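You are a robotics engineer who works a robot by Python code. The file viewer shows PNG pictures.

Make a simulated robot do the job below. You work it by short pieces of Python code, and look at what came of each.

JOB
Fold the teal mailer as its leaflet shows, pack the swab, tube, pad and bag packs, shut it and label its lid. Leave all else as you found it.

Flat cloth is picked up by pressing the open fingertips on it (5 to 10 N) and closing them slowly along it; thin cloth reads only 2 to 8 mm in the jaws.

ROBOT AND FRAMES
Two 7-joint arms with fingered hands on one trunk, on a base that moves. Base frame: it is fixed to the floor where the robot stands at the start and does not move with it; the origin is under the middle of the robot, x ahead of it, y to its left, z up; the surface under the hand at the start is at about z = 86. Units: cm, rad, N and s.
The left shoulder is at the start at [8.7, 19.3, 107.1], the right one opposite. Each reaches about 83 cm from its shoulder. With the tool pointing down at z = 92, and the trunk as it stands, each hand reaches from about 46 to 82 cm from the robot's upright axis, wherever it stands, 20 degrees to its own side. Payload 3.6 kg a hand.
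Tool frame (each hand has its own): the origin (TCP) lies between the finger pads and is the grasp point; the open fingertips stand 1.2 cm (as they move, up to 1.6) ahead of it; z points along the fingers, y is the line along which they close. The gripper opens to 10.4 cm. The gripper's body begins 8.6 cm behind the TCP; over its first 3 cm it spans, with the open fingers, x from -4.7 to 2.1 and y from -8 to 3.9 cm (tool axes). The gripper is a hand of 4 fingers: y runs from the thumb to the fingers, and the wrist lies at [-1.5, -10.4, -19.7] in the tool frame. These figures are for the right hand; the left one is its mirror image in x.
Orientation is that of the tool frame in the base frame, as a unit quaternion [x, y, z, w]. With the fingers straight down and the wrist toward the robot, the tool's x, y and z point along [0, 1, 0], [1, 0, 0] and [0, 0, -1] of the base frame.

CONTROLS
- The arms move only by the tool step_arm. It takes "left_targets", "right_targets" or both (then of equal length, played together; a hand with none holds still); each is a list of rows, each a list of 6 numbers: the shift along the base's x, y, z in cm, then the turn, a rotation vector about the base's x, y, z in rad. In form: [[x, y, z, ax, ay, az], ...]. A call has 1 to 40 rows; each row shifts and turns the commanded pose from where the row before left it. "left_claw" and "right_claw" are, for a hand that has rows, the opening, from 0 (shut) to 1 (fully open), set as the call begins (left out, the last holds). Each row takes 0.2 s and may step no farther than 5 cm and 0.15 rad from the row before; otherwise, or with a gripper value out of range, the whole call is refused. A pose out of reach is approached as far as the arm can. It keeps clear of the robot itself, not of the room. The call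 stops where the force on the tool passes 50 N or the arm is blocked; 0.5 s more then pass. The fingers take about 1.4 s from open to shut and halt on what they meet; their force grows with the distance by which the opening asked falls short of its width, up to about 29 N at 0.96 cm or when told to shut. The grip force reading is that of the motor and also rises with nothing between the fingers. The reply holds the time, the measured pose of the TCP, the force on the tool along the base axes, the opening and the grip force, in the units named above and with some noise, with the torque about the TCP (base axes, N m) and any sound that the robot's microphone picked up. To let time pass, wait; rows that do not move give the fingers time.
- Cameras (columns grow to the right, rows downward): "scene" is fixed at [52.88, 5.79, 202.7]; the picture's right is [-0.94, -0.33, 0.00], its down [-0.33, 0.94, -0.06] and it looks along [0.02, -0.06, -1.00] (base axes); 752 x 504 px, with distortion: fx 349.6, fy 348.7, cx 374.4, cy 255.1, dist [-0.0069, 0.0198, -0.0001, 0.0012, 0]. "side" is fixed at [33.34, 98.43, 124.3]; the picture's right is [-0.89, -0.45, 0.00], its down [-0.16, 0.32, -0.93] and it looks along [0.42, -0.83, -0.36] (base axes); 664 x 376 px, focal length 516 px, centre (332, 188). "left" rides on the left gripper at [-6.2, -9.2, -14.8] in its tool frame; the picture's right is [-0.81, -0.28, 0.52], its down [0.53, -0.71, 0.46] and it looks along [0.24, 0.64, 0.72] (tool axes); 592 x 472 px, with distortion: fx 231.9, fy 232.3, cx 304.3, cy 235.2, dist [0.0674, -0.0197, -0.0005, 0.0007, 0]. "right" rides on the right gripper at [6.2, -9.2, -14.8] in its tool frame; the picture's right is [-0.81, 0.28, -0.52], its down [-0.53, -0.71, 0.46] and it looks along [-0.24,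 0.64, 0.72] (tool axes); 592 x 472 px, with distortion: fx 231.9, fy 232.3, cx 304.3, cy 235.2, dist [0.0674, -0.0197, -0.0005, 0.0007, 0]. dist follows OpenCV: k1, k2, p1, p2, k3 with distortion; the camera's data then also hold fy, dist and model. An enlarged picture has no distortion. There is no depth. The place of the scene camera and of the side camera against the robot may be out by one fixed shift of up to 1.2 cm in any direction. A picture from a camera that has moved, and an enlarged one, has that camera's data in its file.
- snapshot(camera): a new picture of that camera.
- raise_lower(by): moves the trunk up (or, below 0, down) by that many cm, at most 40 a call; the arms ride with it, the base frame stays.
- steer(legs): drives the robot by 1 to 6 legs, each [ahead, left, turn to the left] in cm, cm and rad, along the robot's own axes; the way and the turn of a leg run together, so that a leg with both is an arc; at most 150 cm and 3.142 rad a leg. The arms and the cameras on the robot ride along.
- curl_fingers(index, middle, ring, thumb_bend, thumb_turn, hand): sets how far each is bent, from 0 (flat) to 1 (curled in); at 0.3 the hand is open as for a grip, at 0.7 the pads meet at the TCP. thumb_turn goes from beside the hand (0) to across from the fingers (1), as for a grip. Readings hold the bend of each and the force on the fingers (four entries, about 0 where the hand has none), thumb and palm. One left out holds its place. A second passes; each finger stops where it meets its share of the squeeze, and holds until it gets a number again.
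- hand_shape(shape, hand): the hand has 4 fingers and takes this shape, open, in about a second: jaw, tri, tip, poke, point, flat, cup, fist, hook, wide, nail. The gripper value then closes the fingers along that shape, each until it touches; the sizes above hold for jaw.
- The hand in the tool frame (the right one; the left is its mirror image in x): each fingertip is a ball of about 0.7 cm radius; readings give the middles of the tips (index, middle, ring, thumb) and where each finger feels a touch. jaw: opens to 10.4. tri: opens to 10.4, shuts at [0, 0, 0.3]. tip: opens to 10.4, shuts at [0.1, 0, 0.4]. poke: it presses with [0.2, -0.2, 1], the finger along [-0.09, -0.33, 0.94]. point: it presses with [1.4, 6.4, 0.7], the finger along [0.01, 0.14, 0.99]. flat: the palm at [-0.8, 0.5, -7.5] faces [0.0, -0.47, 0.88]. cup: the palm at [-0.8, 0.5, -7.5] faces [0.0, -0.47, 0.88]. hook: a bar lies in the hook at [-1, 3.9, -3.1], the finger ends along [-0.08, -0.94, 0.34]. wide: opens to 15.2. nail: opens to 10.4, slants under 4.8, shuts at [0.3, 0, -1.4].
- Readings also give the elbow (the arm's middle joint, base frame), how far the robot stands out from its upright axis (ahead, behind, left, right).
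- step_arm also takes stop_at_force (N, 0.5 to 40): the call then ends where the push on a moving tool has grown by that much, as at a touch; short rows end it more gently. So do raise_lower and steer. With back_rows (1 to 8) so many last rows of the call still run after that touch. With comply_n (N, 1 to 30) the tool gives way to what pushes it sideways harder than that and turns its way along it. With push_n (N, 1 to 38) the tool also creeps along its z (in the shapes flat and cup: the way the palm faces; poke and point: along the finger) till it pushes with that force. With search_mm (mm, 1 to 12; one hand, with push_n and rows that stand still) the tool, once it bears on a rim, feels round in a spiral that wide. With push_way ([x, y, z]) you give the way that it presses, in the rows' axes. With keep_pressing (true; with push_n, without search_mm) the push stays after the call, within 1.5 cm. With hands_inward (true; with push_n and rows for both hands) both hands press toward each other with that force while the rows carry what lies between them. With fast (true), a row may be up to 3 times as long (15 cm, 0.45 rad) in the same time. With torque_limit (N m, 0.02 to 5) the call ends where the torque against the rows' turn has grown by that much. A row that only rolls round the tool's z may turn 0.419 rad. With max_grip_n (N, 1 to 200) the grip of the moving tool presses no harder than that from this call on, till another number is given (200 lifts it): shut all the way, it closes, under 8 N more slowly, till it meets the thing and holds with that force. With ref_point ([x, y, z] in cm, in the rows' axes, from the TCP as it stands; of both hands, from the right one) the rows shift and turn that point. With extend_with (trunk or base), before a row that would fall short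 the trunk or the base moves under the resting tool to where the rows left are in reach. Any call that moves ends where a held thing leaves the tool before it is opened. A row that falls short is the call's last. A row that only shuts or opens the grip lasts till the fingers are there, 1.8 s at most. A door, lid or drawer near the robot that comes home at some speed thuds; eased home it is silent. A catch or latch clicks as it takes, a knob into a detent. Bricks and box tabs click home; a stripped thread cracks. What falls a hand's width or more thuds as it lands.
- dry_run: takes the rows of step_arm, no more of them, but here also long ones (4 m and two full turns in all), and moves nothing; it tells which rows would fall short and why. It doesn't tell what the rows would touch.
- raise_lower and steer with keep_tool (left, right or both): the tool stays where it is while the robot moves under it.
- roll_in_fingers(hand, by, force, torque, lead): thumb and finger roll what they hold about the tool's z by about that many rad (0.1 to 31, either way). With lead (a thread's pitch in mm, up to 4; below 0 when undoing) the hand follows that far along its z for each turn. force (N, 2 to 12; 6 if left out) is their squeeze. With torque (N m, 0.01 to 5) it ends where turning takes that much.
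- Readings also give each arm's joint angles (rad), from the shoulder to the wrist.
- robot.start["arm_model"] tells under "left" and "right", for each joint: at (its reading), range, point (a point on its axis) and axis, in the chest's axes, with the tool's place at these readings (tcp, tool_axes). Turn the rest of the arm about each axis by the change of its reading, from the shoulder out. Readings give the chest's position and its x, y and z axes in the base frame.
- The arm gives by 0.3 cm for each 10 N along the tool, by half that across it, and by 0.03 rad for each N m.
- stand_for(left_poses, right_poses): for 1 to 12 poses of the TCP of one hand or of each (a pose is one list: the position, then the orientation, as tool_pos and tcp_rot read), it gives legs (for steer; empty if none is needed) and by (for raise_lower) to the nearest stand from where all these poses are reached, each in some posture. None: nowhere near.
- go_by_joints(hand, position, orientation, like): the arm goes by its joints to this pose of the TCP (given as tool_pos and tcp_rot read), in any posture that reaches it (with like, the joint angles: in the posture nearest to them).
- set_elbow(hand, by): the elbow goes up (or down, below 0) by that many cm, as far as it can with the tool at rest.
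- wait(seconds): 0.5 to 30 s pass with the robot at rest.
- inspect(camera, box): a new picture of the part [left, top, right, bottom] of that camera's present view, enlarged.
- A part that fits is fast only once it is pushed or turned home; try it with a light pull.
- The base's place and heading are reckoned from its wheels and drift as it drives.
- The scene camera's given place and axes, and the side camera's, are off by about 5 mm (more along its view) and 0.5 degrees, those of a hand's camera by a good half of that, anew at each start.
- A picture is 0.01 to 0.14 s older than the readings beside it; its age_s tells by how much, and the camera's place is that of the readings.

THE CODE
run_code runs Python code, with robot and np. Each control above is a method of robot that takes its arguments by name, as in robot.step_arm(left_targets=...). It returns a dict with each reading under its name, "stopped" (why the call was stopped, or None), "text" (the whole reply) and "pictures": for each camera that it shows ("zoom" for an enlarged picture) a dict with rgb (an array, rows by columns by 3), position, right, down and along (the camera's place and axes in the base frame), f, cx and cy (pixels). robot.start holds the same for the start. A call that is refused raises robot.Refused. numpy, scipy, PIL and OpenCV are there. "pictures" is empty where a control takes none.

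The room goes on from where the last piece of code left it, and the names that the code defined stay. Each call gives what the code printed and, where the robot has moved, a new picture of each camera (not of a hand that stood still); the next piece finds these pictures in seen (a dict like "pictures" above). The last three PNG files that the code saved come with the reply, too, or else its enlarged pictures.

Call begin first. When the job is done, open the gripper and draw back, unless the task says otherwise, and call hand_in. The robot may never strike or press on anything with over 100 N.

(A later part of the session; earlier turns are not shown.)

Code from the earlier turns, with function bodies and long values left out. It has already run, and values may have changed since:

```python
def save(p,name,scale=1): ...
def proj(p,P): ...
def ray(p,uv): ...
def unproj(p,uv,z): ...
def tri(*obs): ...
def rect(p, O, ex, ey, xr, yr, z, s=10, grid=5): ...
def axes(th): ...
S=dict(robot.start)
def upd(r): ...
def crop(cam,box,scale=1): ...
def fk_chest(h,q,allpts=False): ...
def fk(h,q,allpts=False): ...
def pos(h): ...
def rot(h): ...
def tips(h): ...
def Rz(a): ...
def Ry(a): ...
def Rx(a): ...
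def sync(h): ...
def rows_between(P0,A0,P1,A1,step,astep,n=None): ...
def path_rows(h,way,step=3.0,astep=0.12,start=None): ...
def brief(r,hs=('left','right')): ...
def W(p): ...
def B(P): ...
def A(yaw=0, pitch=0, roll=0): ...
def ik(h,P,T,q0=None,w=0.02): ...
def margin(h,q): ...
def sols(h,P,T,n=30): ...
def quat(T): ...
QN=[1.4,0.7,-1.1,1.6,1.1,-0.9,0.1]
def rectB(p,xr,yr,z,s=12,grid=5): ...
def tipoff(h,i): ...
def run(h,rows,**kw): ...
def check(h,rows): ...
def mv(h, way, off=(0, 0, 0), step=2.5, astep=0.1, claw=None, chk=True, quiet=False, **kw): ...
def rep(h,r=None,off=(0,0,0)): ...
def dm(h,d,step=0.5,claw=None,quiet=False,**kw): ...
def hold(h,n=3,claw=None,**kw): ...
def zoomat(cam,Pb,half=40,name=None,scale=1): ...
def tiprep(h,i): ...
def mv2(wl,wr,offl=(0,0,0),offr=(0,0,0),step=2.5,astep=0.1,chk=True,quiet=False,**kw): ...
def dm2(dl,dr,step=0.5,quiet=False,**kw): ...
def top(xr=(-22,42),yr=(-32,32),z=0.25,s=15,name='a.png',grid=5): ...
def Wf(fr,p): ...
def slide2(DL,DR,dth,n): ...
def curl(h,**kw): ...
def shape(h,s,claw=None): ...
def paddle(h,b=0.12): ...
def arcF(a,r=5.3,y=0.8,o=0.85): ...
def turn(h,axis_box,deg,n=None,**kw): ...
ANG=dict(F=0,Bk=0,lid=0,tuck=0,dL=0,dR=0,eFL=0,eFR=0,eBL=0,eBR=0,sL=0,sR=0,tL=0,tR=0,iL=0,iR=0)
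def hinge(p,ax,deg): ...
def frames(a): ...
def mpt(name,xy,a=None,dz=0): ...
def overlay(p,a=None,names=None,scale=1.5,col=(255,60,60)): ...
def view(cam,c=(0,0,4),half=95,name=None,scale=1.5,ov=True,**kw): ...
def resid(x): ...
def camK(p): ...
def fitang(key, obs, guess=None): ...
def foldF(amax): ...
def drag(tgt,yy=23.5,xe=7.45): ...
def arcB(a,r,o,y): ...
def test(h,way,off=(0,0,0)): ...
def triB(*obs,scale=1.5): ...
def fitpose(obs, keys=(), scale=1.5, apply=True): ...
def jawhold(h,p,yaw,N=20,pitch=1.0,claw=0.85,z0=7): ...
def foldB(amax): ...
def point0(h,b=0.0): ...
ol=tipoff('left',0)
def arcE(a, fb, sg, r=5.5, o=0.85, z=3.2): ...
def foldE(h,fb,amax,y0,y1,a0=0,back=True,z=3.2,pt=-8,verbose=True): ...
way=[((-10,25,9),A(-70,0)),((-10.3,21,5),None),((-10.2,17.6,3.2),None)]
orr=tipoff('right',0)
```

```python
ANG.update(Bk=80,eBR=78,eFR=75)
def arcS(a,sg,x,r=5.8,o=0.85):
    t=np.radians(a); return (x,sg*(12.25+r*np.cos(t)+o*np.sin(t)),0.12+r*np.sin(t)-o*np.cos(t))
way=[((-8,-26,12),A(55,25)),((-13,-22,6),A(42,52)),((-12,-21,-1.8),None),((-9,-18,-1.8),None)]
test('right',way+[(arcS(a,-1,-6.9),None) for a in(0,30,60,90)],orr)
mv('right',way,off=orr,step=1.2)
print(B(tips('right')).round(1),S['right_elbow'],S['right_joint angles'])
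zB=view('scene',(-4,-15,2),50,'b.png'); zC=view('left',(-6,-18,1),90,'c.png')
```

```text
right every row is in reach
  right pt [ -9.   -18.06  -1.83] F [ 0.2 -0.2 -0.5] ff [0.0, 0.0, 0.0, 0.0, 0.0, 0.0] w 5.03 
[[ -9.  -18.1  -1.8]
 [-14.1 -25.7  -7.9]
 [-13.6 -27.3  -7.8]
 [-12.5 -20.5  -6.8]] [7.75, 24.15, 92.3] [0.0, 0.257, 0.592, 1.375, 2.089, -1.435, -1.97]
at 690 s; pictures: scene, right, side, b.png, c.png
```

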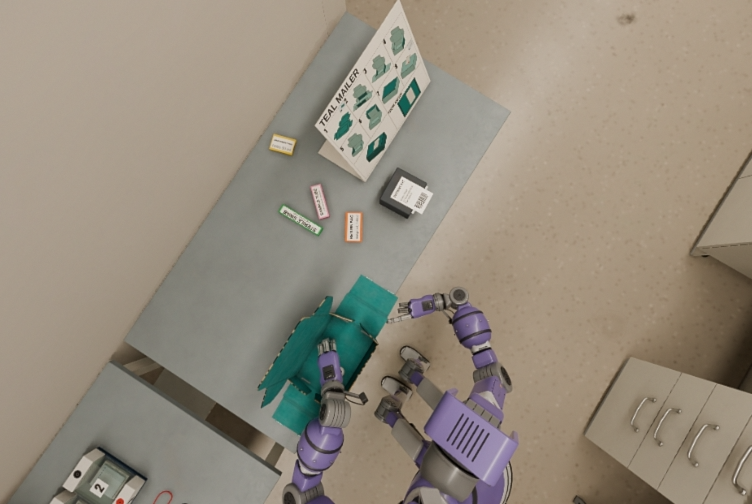

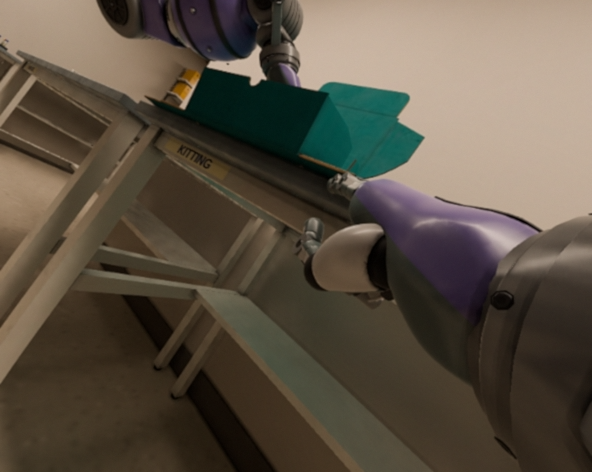

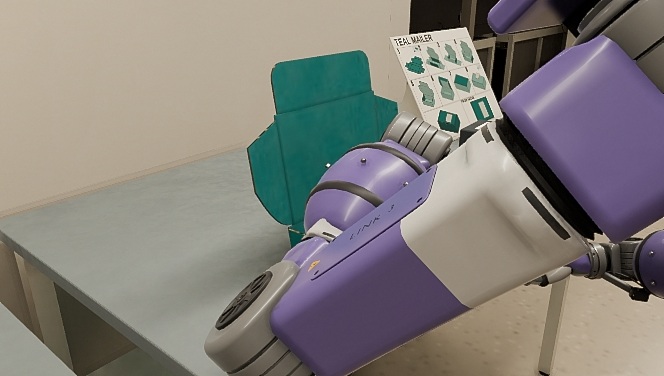

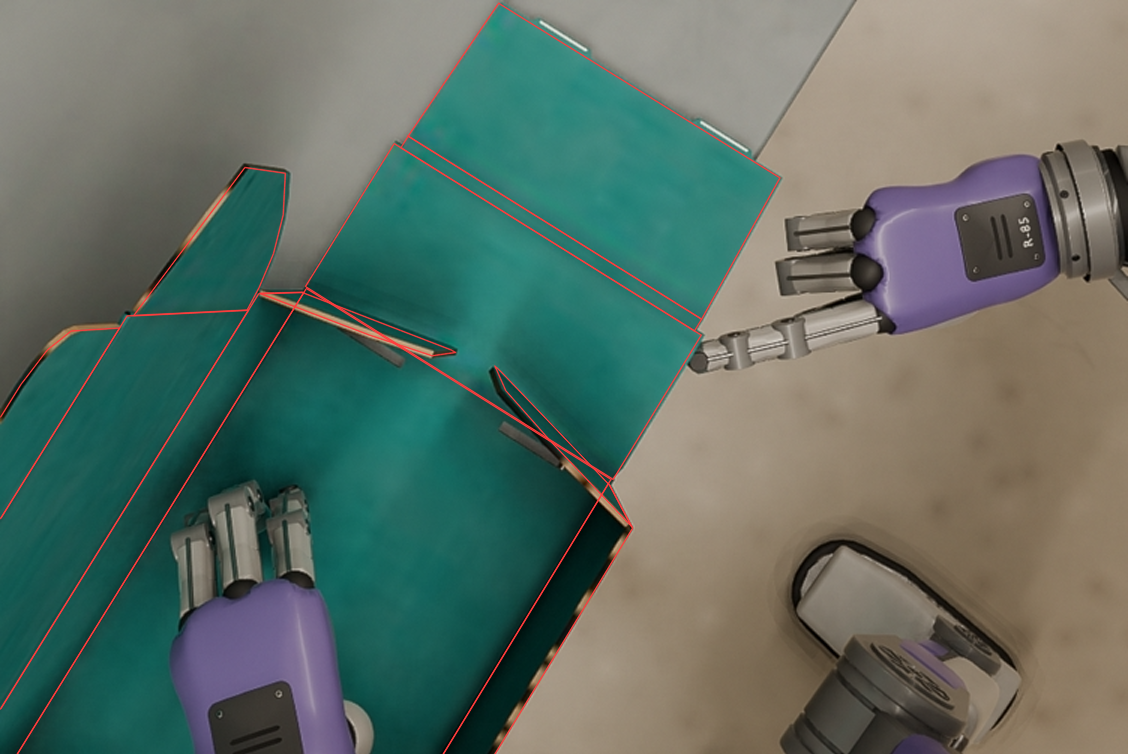

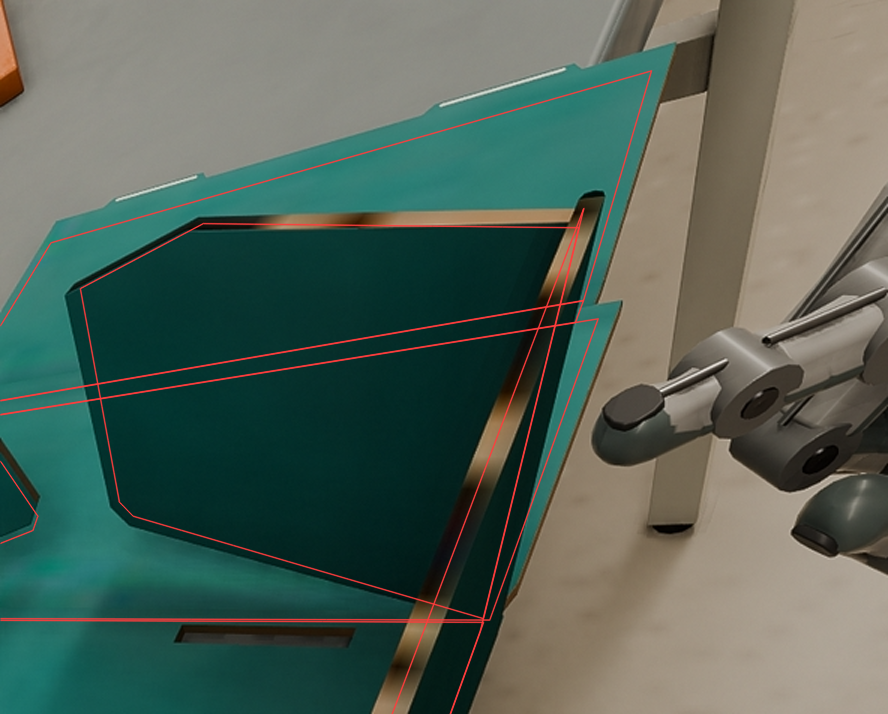

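```python
mv('right',[((-7.0,-17.8,-1.6),None)],off=orr,step=0.4,stop_at_force=2.5)
for a,x in [(8,-7.0),(20,-6.8),(32,-6.2),(45,-5.6),(58,-5.3),(70,-5.3),(80,-5.3),(87,-5.3)]:
    r=mv('right',[(arcS(a,-1,x,r=5.6),None)],off=orr,step=0.4,quiet=True,chk=False,stop_at_force=8); print(a,end=''); tiprep('right',0); print('      holder',B(tips('left')[[1,3]]).round(1).tolist(),S['left_finger forces'])
    if r['stopped']: print(r['stopped']); break
ANG['sR']=87
zB=view('scene',(-1,-10,6),50,'b.png'); zC=view('left',(-1,-12,6),170,'c.png')
```

```text
right pt [ -7.13 -17.76  -1.54] F [ 0.8  0.1 -1.1] ff [0.0, 0.0, 0.0, 0.1, 0.0, 0.1] w 5.03 
8   tip [ -6.73 -18.13   0.21] F [-0.5 -0.4 -1.3] ff [1.8, 0.1, 0.1, 0.1, 0.0, 0.0]
      holder [[4.3, -2.3, 1.1], [-4.2, 3.6, 1.0]] [0.3, 7.1, 0.0, 0.1, 8.6, 0.1]
20   tip [ -6.91 -18.24   1.43] F [-0.3 -0.3 -2.5] ff [2.5, 0.0, 0.0, 0.1, 0.0, 0.0]
      holder [[4.3, -2.3, 1.1], [-4.2, 3.6, 0.9]] [0.3, 7.5, 0.0, 0.0, 8.3, 0.1]
32   tip [ -5.78 -17.96   2.57] F [ 0.2 -0.9 -2. ] ff [2.5, 0.0, 0.1, 0.0, 0.1, 0.0]
      holder [[4.3, -2.4, 1.1], [-4.2, 3.6, 0.9]] [0.4, 7.7, 0.0, 0.0, 8.0, 0.0]
45   tip [ -5.42 -17.46   4.63] F [-0.3 -1.2 -2.2] ff [2.1, 0.0, 1.7, 0.0, 0.0, 0.0]
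      holder [[4.3, -2.4, 1.1], [-4.2, 3.6, 0.9]] [0.3, 7.6, 0.0, 0.0, 8.0, 0.1]
58   tip [ -5.24 -16.32   3.78] F [-5.6 -2.4 -1.7] ff [2.5, 0.0, 5.8, 0.2, 0.0, 0.0]
      holder [[4.3, -2.4, 1.1], [-4.3, 3.6, 0.9]] [0.3, 7.0, 0.1, 0.0, 8.4, 0.0]
70   tip [ -5.48 -14.89   5.02] F [-6.  -3.6 -1.6] ff [2.3, 0.1, 6.7, 0.1, 0.1, 0.0]
      holder [[4.4, -2.3, 1.0], [-4.3, 3.6, 0.9]] [0.3, 7.4, 0.0, 0.0, 7.9, 0.1]
80   tip [ -5.04 -14.34   4.51] F [-6.9 -4.6 -0.7] ff [2.5, 0.0, 7.2, 0.0, 0.0, 0.1]
      holder [[4.4, -2.3, 1.0], [-4.3, 3.6, 0.9]] [0.3, 6.8, 0.0, 0.1, 8.8, 0.1]
87   tip [ -4.99 -14.12   6.52] F [-5.8 -2.9  3.6] ff [5.9, 0.0, 4.0, 0.0, 0.1, 0.0]
      holder [[4.4, -2.3, 1.1], [-4.2, 3.5, 1.0]] [0.3, 6.8, 0.0, 0.1, 7.9, 0.0]
at 703 s; pictures: scene, right, side, b.png, c.png
```

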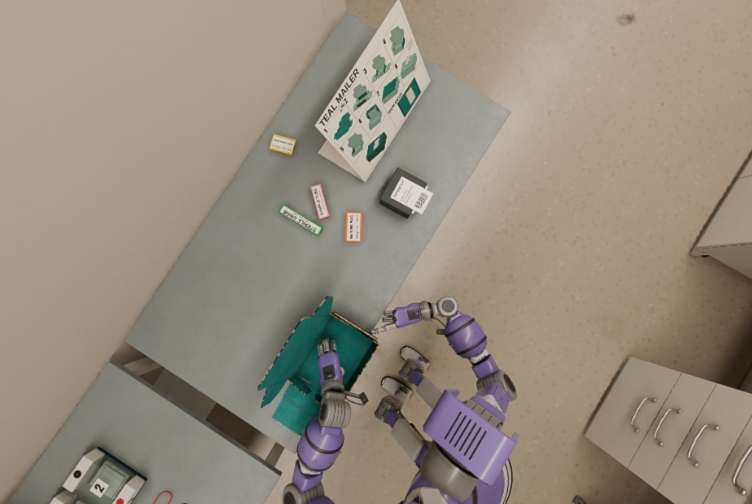

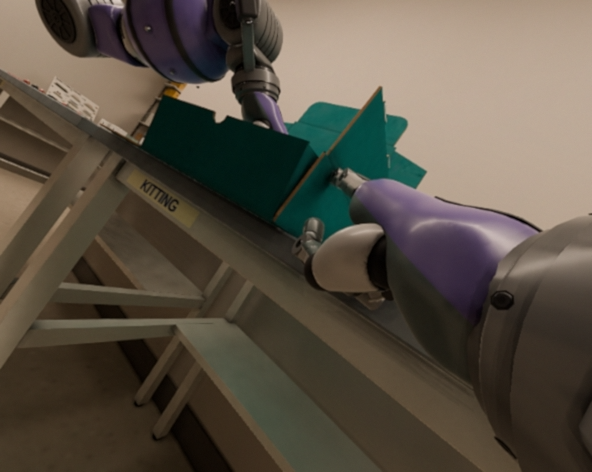

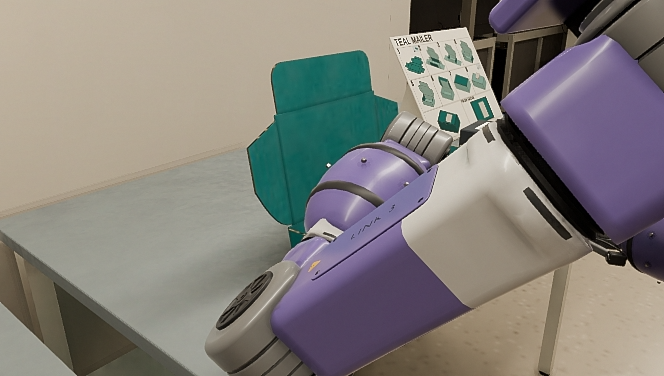

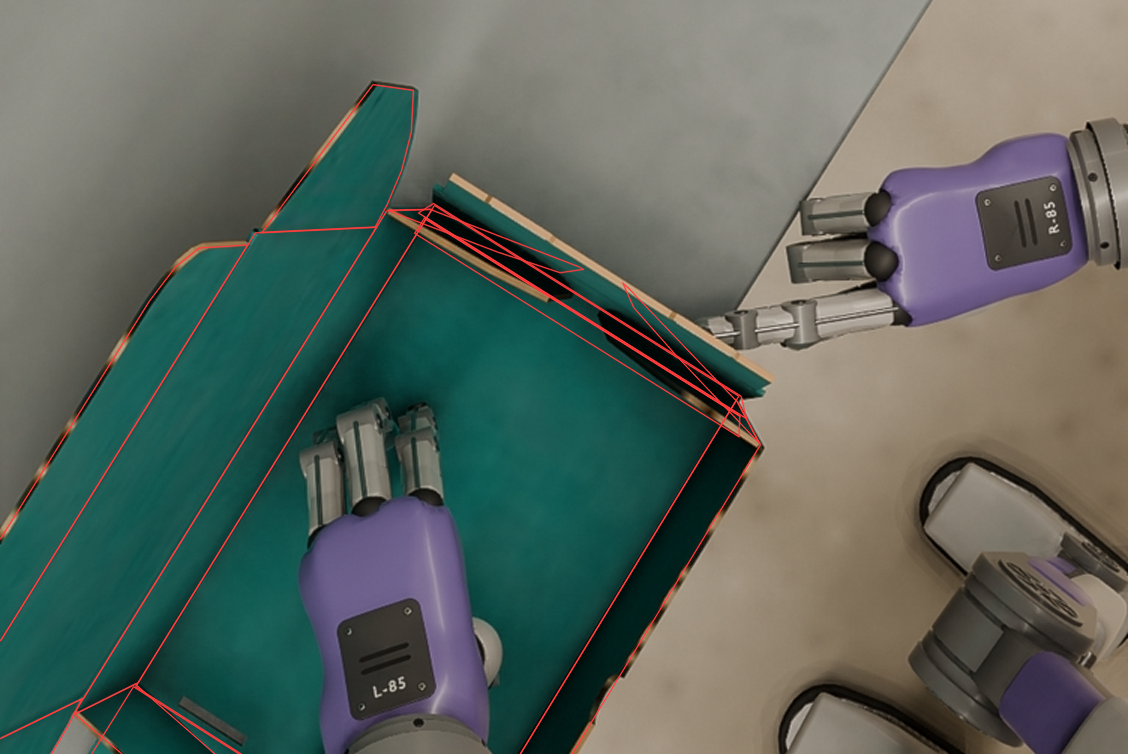

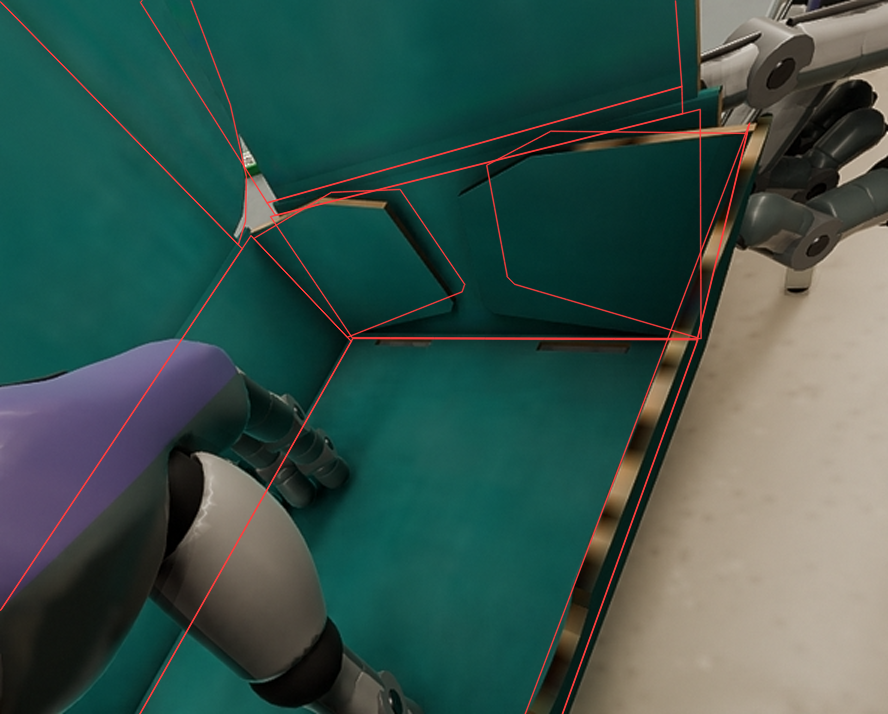

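```python
mv('right',[((-6.5,-15.5,6.5),None),((-7,-18,6),None),((-11,-22,6),None),((-9,-27,12),A(55,25))],off=orr,step=0.8)
ANG.update(sR=52,eBR=84,eFR=84)
zB=view('scene',(-1,-10,6),55,'b.png'); zC=view('left',(-1,-12,6),170,'c.png')
```

```text
right pt [ -8.49 -26.76  11.69] F [-0.3 -0.4  0.4] ff [0.1, 0.0, 0.1, 0.0, 0.0, 0.0] w 5.05
at 710 s; pictures: scene, right, side, b.png, c.png
```

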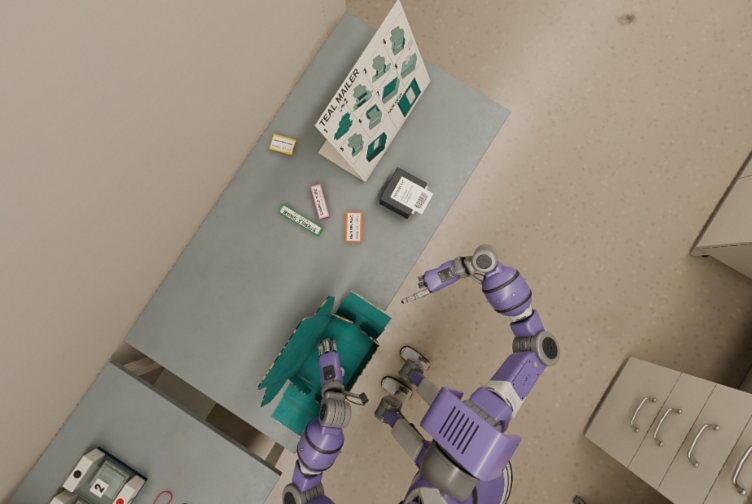

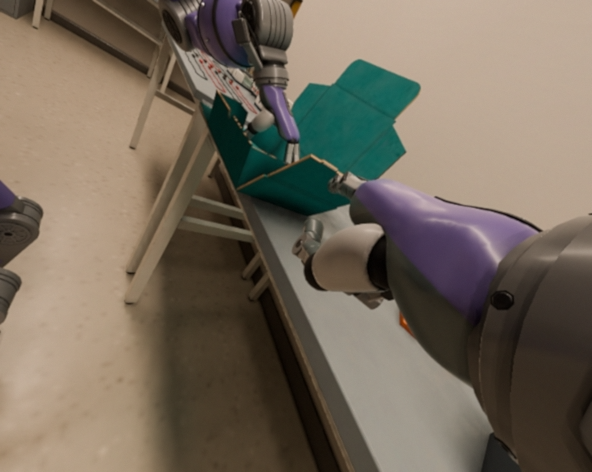

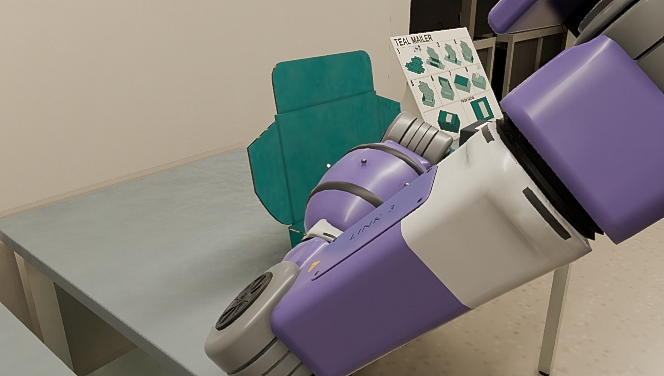

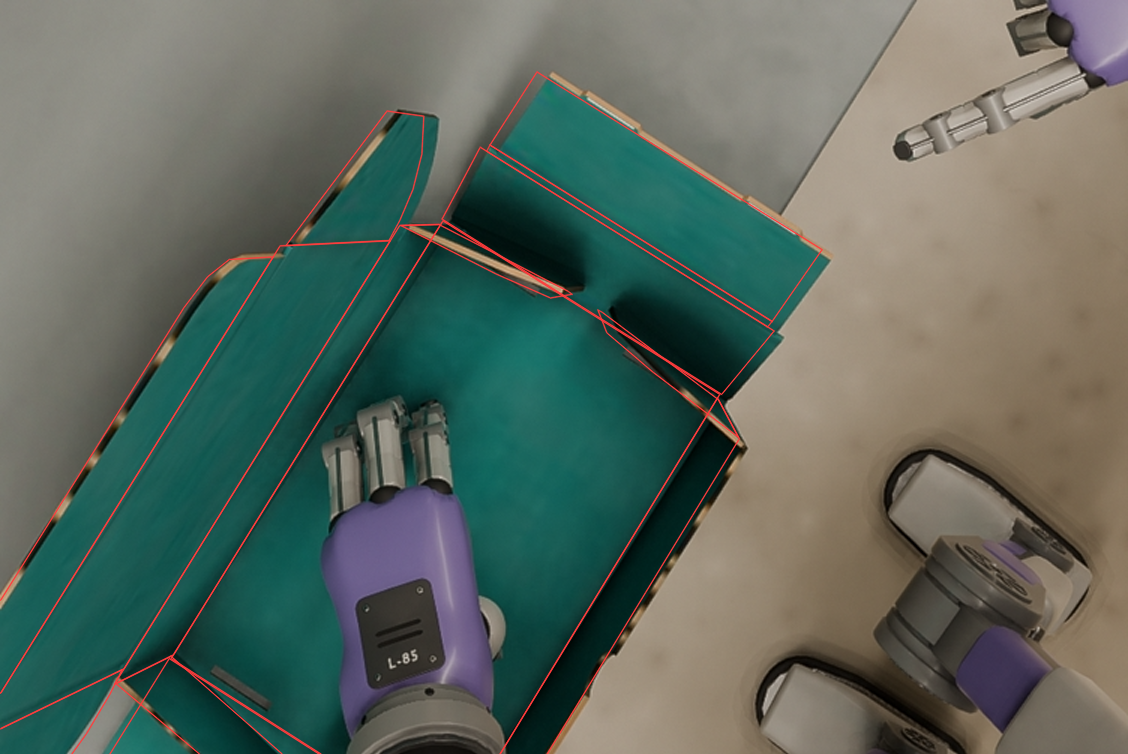

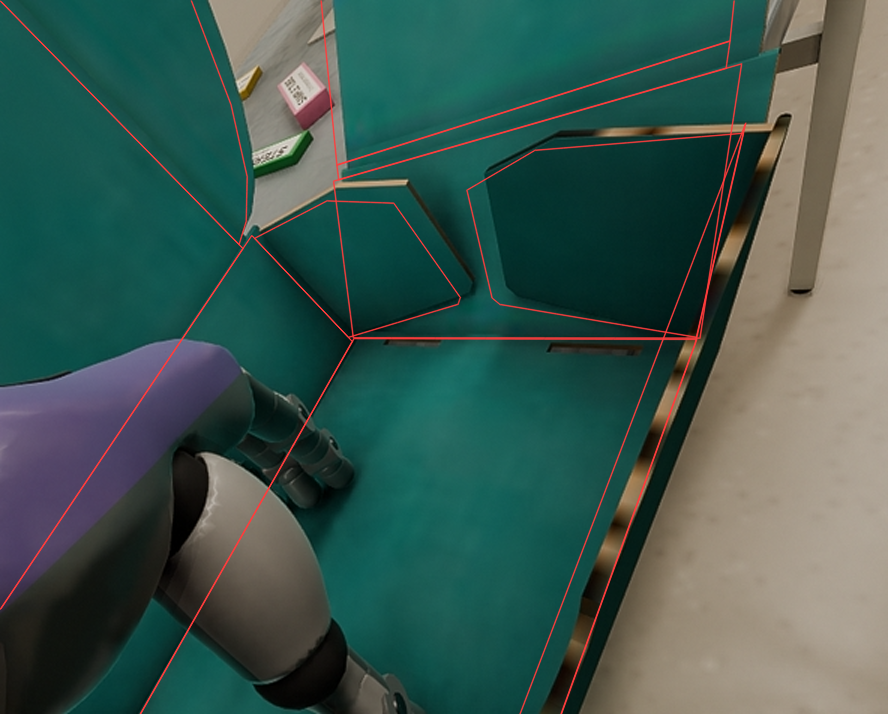

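```python
fitpose([(zB,'floor',(7.87,12.1),(175,657)),(zB,'sR',(-7.95,-12.25),(727,401)),(zB,'iR',(-7.3,-27.27),(830,257)),(zB,'iR',(7.3,-27.27),(548,78))],keys=('sR',))
mv('right',[((-9,-28,18),A(50,10)),((0,-26,22),A(45,1))],off=orr,step=1.5,quiet=True)
shape('right','jaw',claw=0.85)
dm('left',(0,0,2),step=0.3,quiet=True)
mv('left',[((-0.5,0,13),None),((-0.5,14,14),None),((-2,30,15),A(-55,5))],step=1.5,quiet=True)
point0('left'); ol=tipoff('left',0)
mv('right',[((-1,-20,19),A(45,1)),((-0.5,-4,15),A(40,1)),((-0.5,0,13),None)],step=1.5,quiet=True)
print(S['right_elbow'],S['right_joint angles'])
```

```text
shift [-0.29  0.05 -0.64] {'sR': np.float64(51.9)} res [ 0.  0.  0.  0.  1.  1. -1. -1.]
in table frame [-0.57 -0.91  0.  ] 0.24
left [0.0, 1.0, 1.0, 0.99, 0.87] [[-1.29, 9.54, -2.48], [1.05, -0.68, -5.71], [2.49, -1.07, -6.32], [-1.93, 3.07, -2.74]]
[33.77, 3.93, 127.43] [-0.759, 2.215, 1.045, 2.41, 0.988, -0.822, 1.026]
at 734 s; pictures: scene, right, left, side
```

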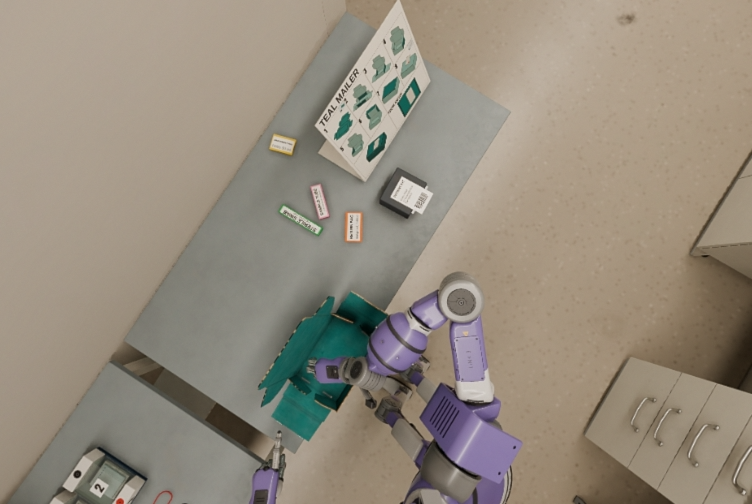

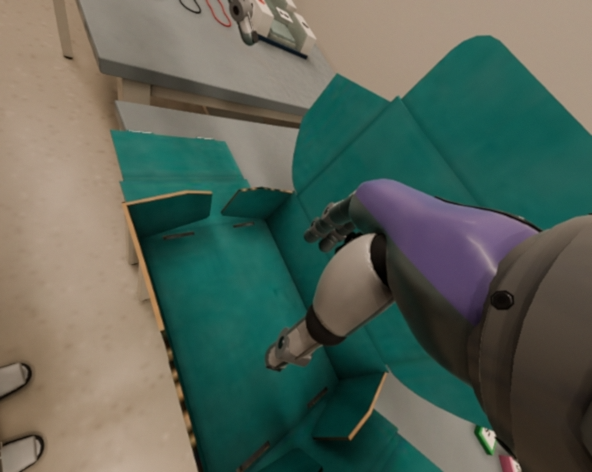

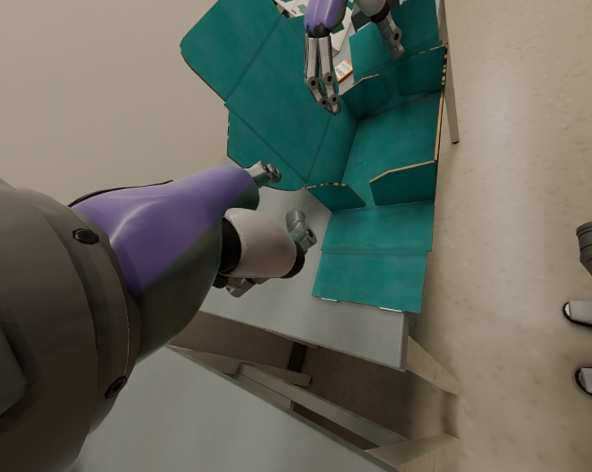

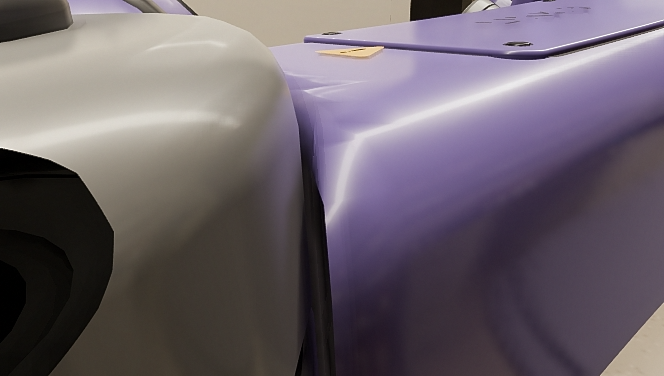

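```python
mv('right',[((0,-10,20),None),((0,-28,26),A(40,10))],step=2,quiet=True)
r=upd(robot.steer(legs=[[-14,-7,0]])); print(r['stopped'],B([*r['robot x, y, heading'][:2],86]))
def repost(h,p=None,a=None,like=QN):
    P=pos(h) if p is None else W(p); T=rot(h) if a is None else a
    q,e=ik(h,P,T,like); print(h,'from',S[h+'_joint angles'],'to',q.round(2),round(e,3))
    r=upd(robot.go_by_joints(hand=h,position=[float(x) for x in P],orientation=quat(T),like=[float(x) for x in q])); rep(h,r); print(S[h+'_joint angles'])
print(B(pos('right')),B(pos('left')),S['left_joint angles'])
repost('right')
```

```text
None [-54.47078667   0.71578213   0.        ]
[-14.2466473  -35.00216171  25.95      ] [-16.06127309  22.92600875  14.95      ] [0.747, 1.539, -0.328, 2.302, 1.731, -0.867, -0.284]
right from [-0.276, 1.391, 1.131, 2.004, 1.927, -1.237, -0.387] to [ 1.77  1.76 -1.07  2.    2.08 -1.05 -0.48] 0.0
  right pt [-14.18 -35.08  26.  ] F [ 0.1 -0.2 -0.3] ff [0.1, 0.0, 0.0, 0.0, 0.0, 0.1] w 9.12 
[-1.18, 1.398, 1.824, 2.007, 2.03, -1.042, -0.482]
at 744 s; pictures: scene, right, left, side
```

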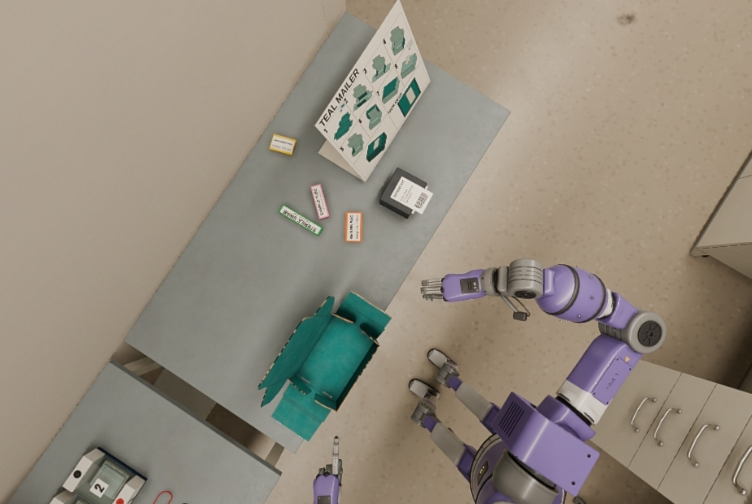

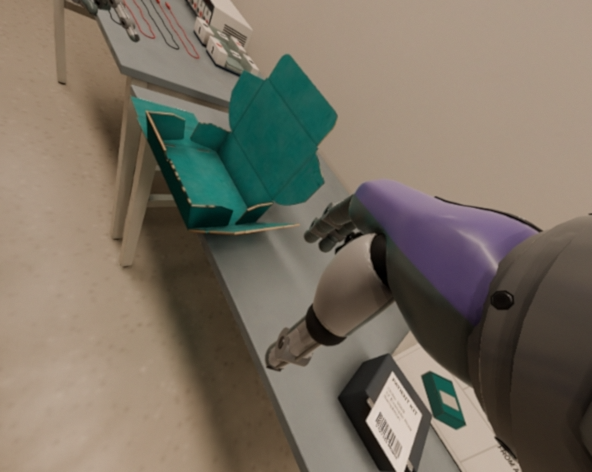

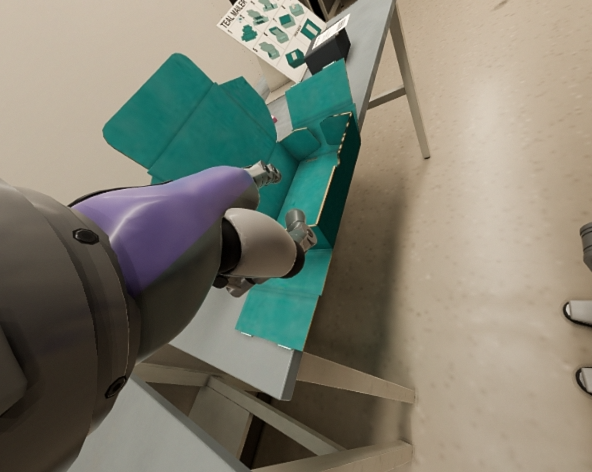

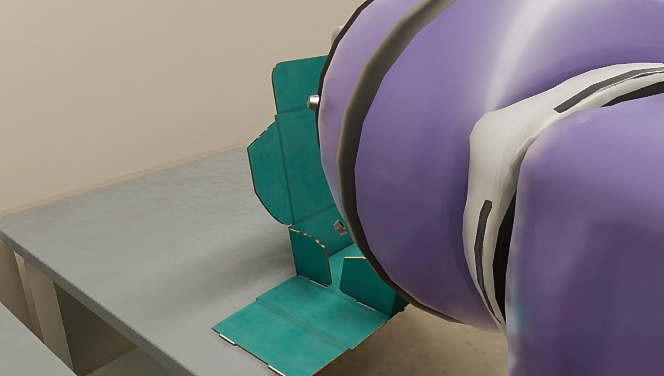

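```python
def ikq(h,P,T,like,w=0.6):
    q,e=ik(h,P,T,like,w=w); return ik(h,P,T,q,w=0.01)
for p,a in [((-10,-34,22),A(25,15)),((-6,-34,22),A(30,15))]:
    q,e=ikq('right',W(p),a,[1.3,0.6,-0.8,1.8,1.1,-1.0,0.1]); print(q.round(2),e,B(fk('right',q,True)[2][3]).round(0))
r=upd(robot.go_by_joints(hand='right',position=[float(x) for x in W(p)],orientation=quat(a),like=[float(x) for x in q])); rep('right',r); print(S['right_joint angles'])
```

```text
[ 0.58  0.85  0.48  2.1   1.28 -1.54 -0.17] 4.291229659217272e-08 [-43. -43.  17.]
[ 0.68  1.01  0.24  1.92  1.4  -1.35 -0.25] 7.031601711535167e-08 [-42. -45.  22.]
  right pt [ -5.95 -34.19  21.96] F [-0.3  0.4 -0.3] ff [0.0, 0.1, 0.0, 0.0, 0.0, 0.0] w 9.12 
[-1.025, 1.546, 1.726, 1.941, 1.824, -0.887, -0.22]
at 748 s; pictures: scene, right, side
```

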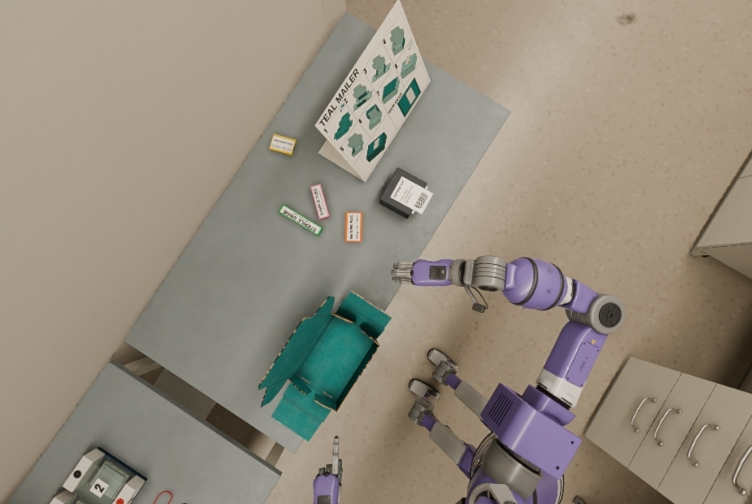

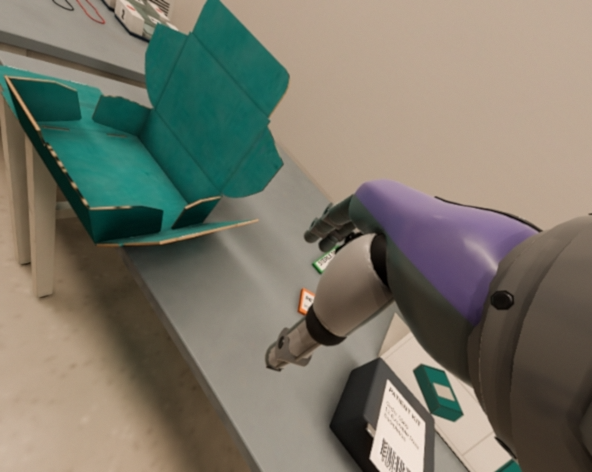

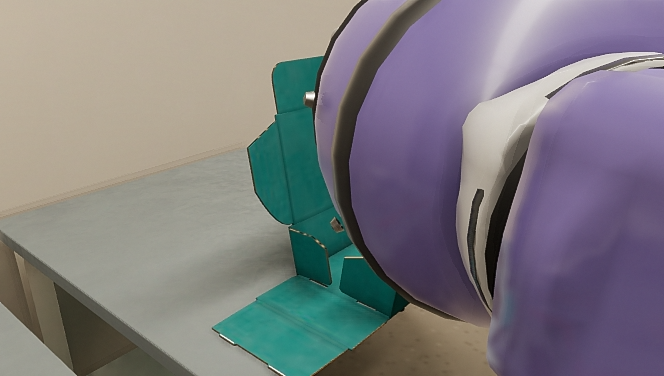

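```python
r=upd(robot.set_elbow(hand='right',by=-14)); print(r['stopped'],S['right_joint angles'],B(S['right_elbow']).round(0)); rep('right')
r=upd(robot.set_elbow(hand='left',by=-8)); print(r['stopped'],S['left_joint angles'],B(S['left_elbow']).round(0)); rep('left')
```

```text
None [-1.025, 1.546, 1.726, 1.941, 1.826, -0.885, -0.22] [-46. -50.  32.]
  right pt [ -5.97 -34.19  21.93] F [-0.2  0.1 -0.4] ff [0.1, 0.0, 0.0, 0.0, 0.0, 0.0] w 9.12 
None [0.738, 1.614, -0.201, 2.323, 1.833, -0.871, -0.281] [-45.  51.  33.]
  left pt [-16.03  22.95  14.92] F [ 0.1 -0.1  0.2] ff [0.1, 0.0, 0.0, 0.1, 0.1, 0.0] w 5.05
at 752 s; pictures: scene, side
```

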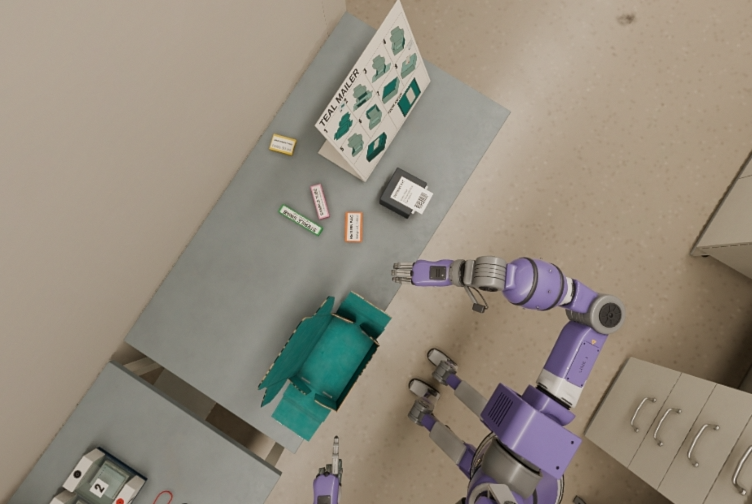

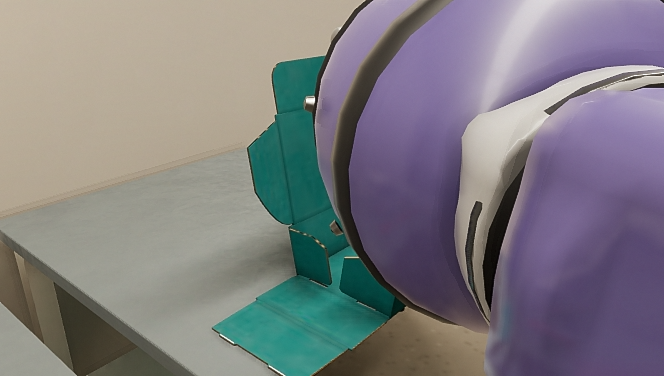

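```python
def jpath(h,q1):
    q0=np.array(S[h+'_joint angles']); P=np.array([B(fk(h,q0+(np.array(q1)-q0)*t)[0]) for t in np.linspace(0,1,11)]); return P.min(0).round(1),P.max(0).round(1)
P=pos('right'); T=rot('right')
for like in([0.4,1.5,0.3,1.94,1.82,-0.89,-0.22],[1.4,1.45,-0.7,1.94,1.82,-0.89,-0.22]):
    q,e=ik('right',P,T,like,w=0.05); print(q.round(2),e,jpath('right',q))
r=upd(robot.go_by_joints(hand='right',position=[float(x) for x in P],orientation=quat(T),like=[float(x) for x in q])); rep('right',r); print(S['right_joint angles']); print(r['text'].split('\n')[-1])
```

```text
[ 0.41  1.49  0.35  1.94  1.76 -0.97 -0.2 ] 5.420603328263888e-05 (array([ -6.3, -35. ,  21.9]), array([ -6., -34.,  22.]))
[ 1.4   1.61 -0.72  1.94  1.85 -0.86 -0.24] 4.366254726590132e-05 (array([ -6. , -34.2,  21.8]), array([ -5.5, -32.8,  22. ]))
  right pt [ -5.96 -34.36  21.9 ] F [-0.6  0.4 -0.1] ff [0.0, 0.1, 0.0, 0.0, 0.0, 0.0] w 9.12 
[-1.031, 1.546, 1.689, 1.937, 1.819, -0.862, -0.232]
chest axes: [[0.8693, -0.2054, -0.4496], [0.23, 0.9732, 0.0], [0.4375, -0.1034, 0.8932]]
at 757 s; pictures: scene, side
```

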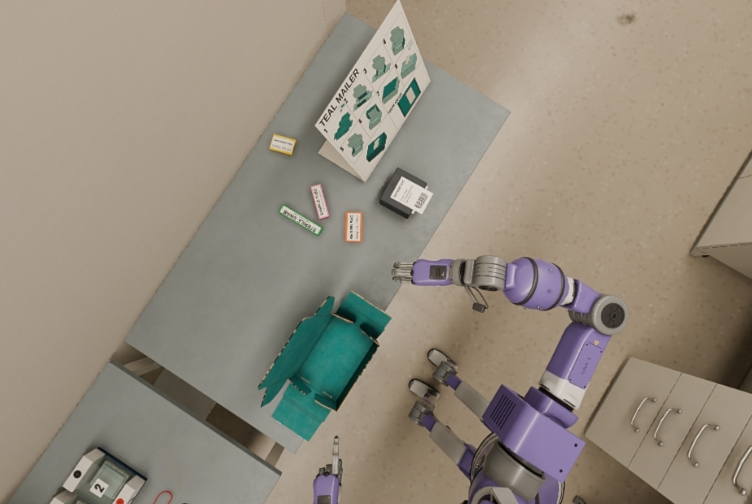

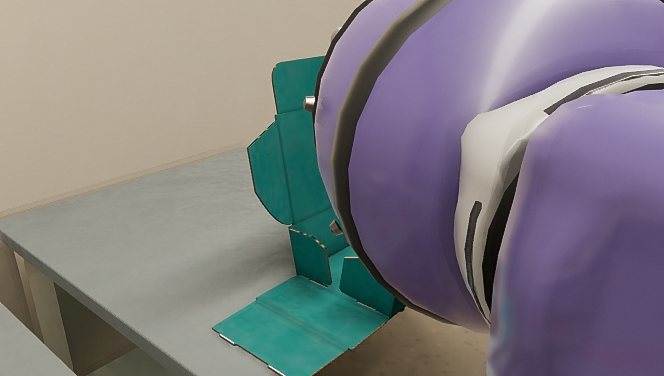

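```python
print(r['text'][-400:])
p,a=(3,-32,22),A(20,15)
q,e=ik('right',W(p),a,[1.6,0.8,-1.1,1.7,1.2,-0.9,0.2],w=0.02); print(q.round(2),e,B(fk('right',q,True)[2][3]).round(0),jpath('right',q))
try:
    r=upd(robot.go_by_joints(hand='right',position=[float(x) for x in W(p)],orientation=quat(a),like=[float(x) for x in q])); rep('right',r); print(S['right_joint angles'])
except robot.Refused as ex: print('refused',ex)
```

```text
-2.65, 5.22, -0.01], [0.0, -5.18, 0.43]]
right_joint angles: [-1.031, 1.546, 1.689, 1.937, 1.819, -0.862, -0.232]
right_elbow: [-0.07, -3.67, 119.21]
trunk travel left (down, up): [-40.9, 12.7]
robot x, y, heading: [2.98, 47.46, -0.232]
stands out: [55.8, 26.0, 57.1, 56.6]
chest position: [7.79, 46.53, 119.55]
chest axes: [[0.8693, -0.2054, -0.4496], [0.23, 0.9732, 0.0], [0.4375, -0.1034, 0.8932]]
[ 1.67  1.28 -0.94  1.76  1.43 -0.96  0.1 ] 1.4032596981045187e-05 [-37. -48.  30.] (array([ -6. , -39.2,  19.3]), array([  3. , -32. ,  22.1]))
  right pt [  2.98 -32.06  22.  ] F [0.5 0.  0.2] ff [0.1, 0.0, 0.0, 0.0, 0.1, 0.1] w 9.12 
[-0.939, 1.815, 1.583, 1.766, 1.545, -0.82, 0.124]
at 762 s; pictures: scene, right, side
```

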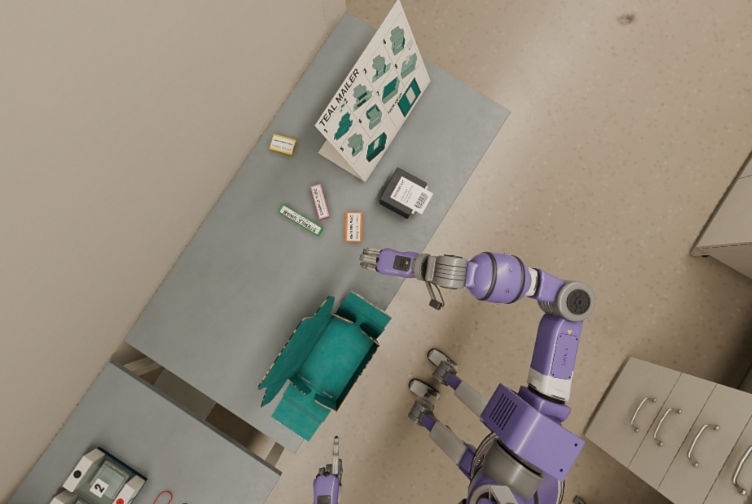

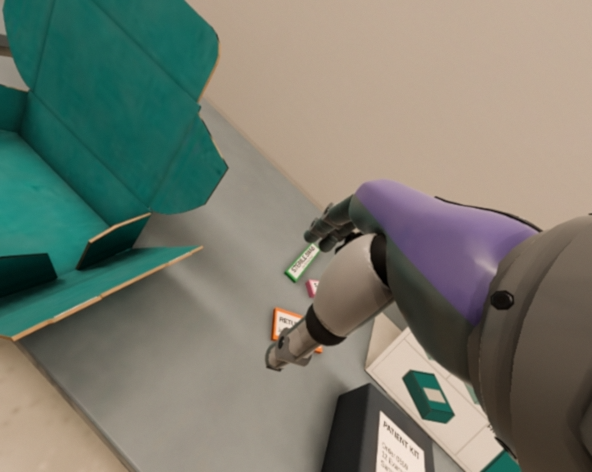

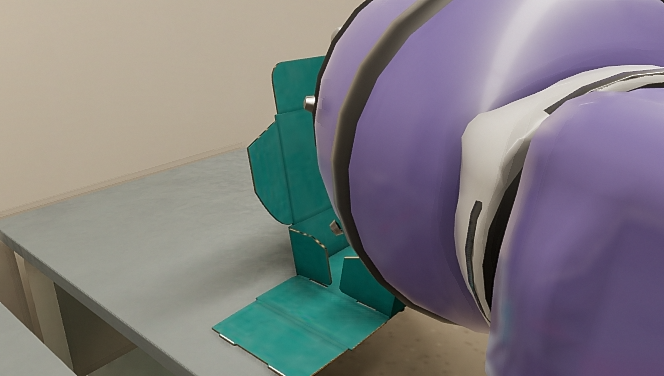

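```python
mv('right',[((-18,-36,18),A(25,20))],step=2.5); print(S['right_joint angles'])
for p,a in [((-22,-36,8),A(20,35)),((-23,-34,-2),A(15,45))]:
    try:
        mv('right',[(p,a)],step=2.0); print(S['right_joint angles'],B(S['right_elbow']).round(0))
    except RuntimeError: break
r=upd(robot.set_elbow(hand='right',by=-10)); print(r['stopped'],S['right_joint angles'],B(S['right_elbow']).round(0))
```

```text
right pt [-17.9  -36.01  18.  ] F [-0.4 -0.3 -0.4] ff [0.0, 0.1, 0.1, 0.0, 0.0, 0.1] w 9.12 
[-0.806, 1.037, 1.447, 2.292, 1.829, -0.799, -0.339]
  right pt [-22.09 -35.91   7.91] F [ 0.3 -0.1 -0.6] ff [0.0, 0.1, 0.1, 0.0, 0.0, 0.0] w 9.12 
[-0.6, 0.607, 0.904, 2.271, 1.979, -0.579, -1.021] [-68. -38.  19.]
  right pt [-22.98 -34.2   -1.9 ] F [-0.2  0.3 -0.6] ff [0.0, 0.0, 0.0, 0.0, 0.0, 0.1] w 9.12 
[-0.33, 0.22, 0.658, 2.012, 2.079, -0.73, -1.592] [-68. -27.  11.]
None [-0.101, -0.019, 0.873, 2.011, 1.782, -1.059, -1.436] [-63. -20.   6.]
at 769 s; pictures: scene, right, side
```

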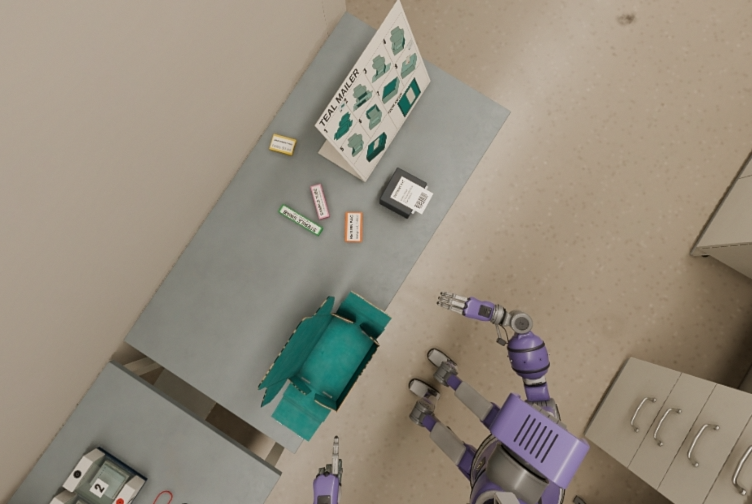

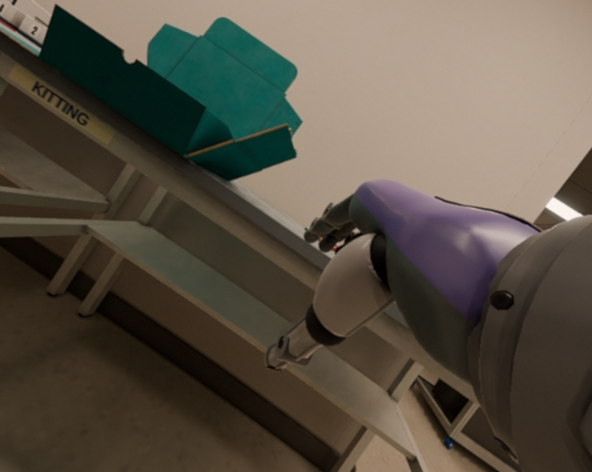

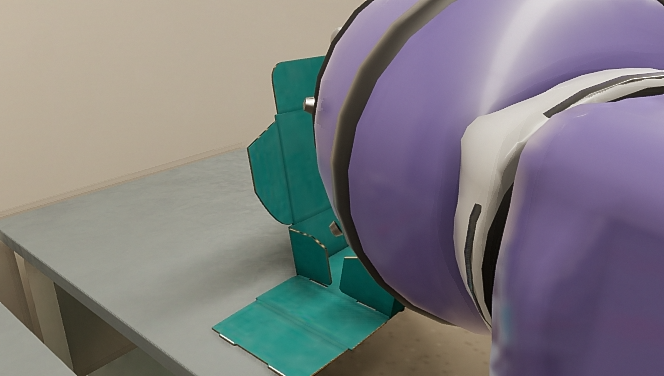

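```python
for p,a in [((-19,-34,8),A(15,40)),((-10,-33,16),A(15,32)),((0,-32,18),A(15,25)),((4,-32,18),A(20,12))]:
    mv('right',[(p,a)],step=2.0,quiet=True); print(S['right_joint angles'],B(S['right_elbow']).round(0))
    if S['right_joint angles'][1]>0.7:
        r=upd(robot.set_elbow(hand='right',by=-6)); print('   ',S['right_joint angles'],B(S['right_elbow']).round(0))
```

```text
[-0.258, 0.351, 0.785, 2.306, 1.587, -0.74, -0.833] [-65. -31.  11.]
[0.084, 0.773, 0.63, 2.295, 1.154, -0.925, -0.106] [-54. -41.  14.]
    [0.34, 0.487, 0.667, 2.295, 1.101, -1.258, -0.293] [-49. -34.   7.]
[0.759, 0.641, 0.276, 2.007, 0.916, -1.323, -0.133] [-38. -38.  12.]
[1.103, 0.691, 0.0, 1.688, 0.953, -1.491, -0.185] [-32. -38.  17.]
at 776 s; pictures: scene, right, side
```

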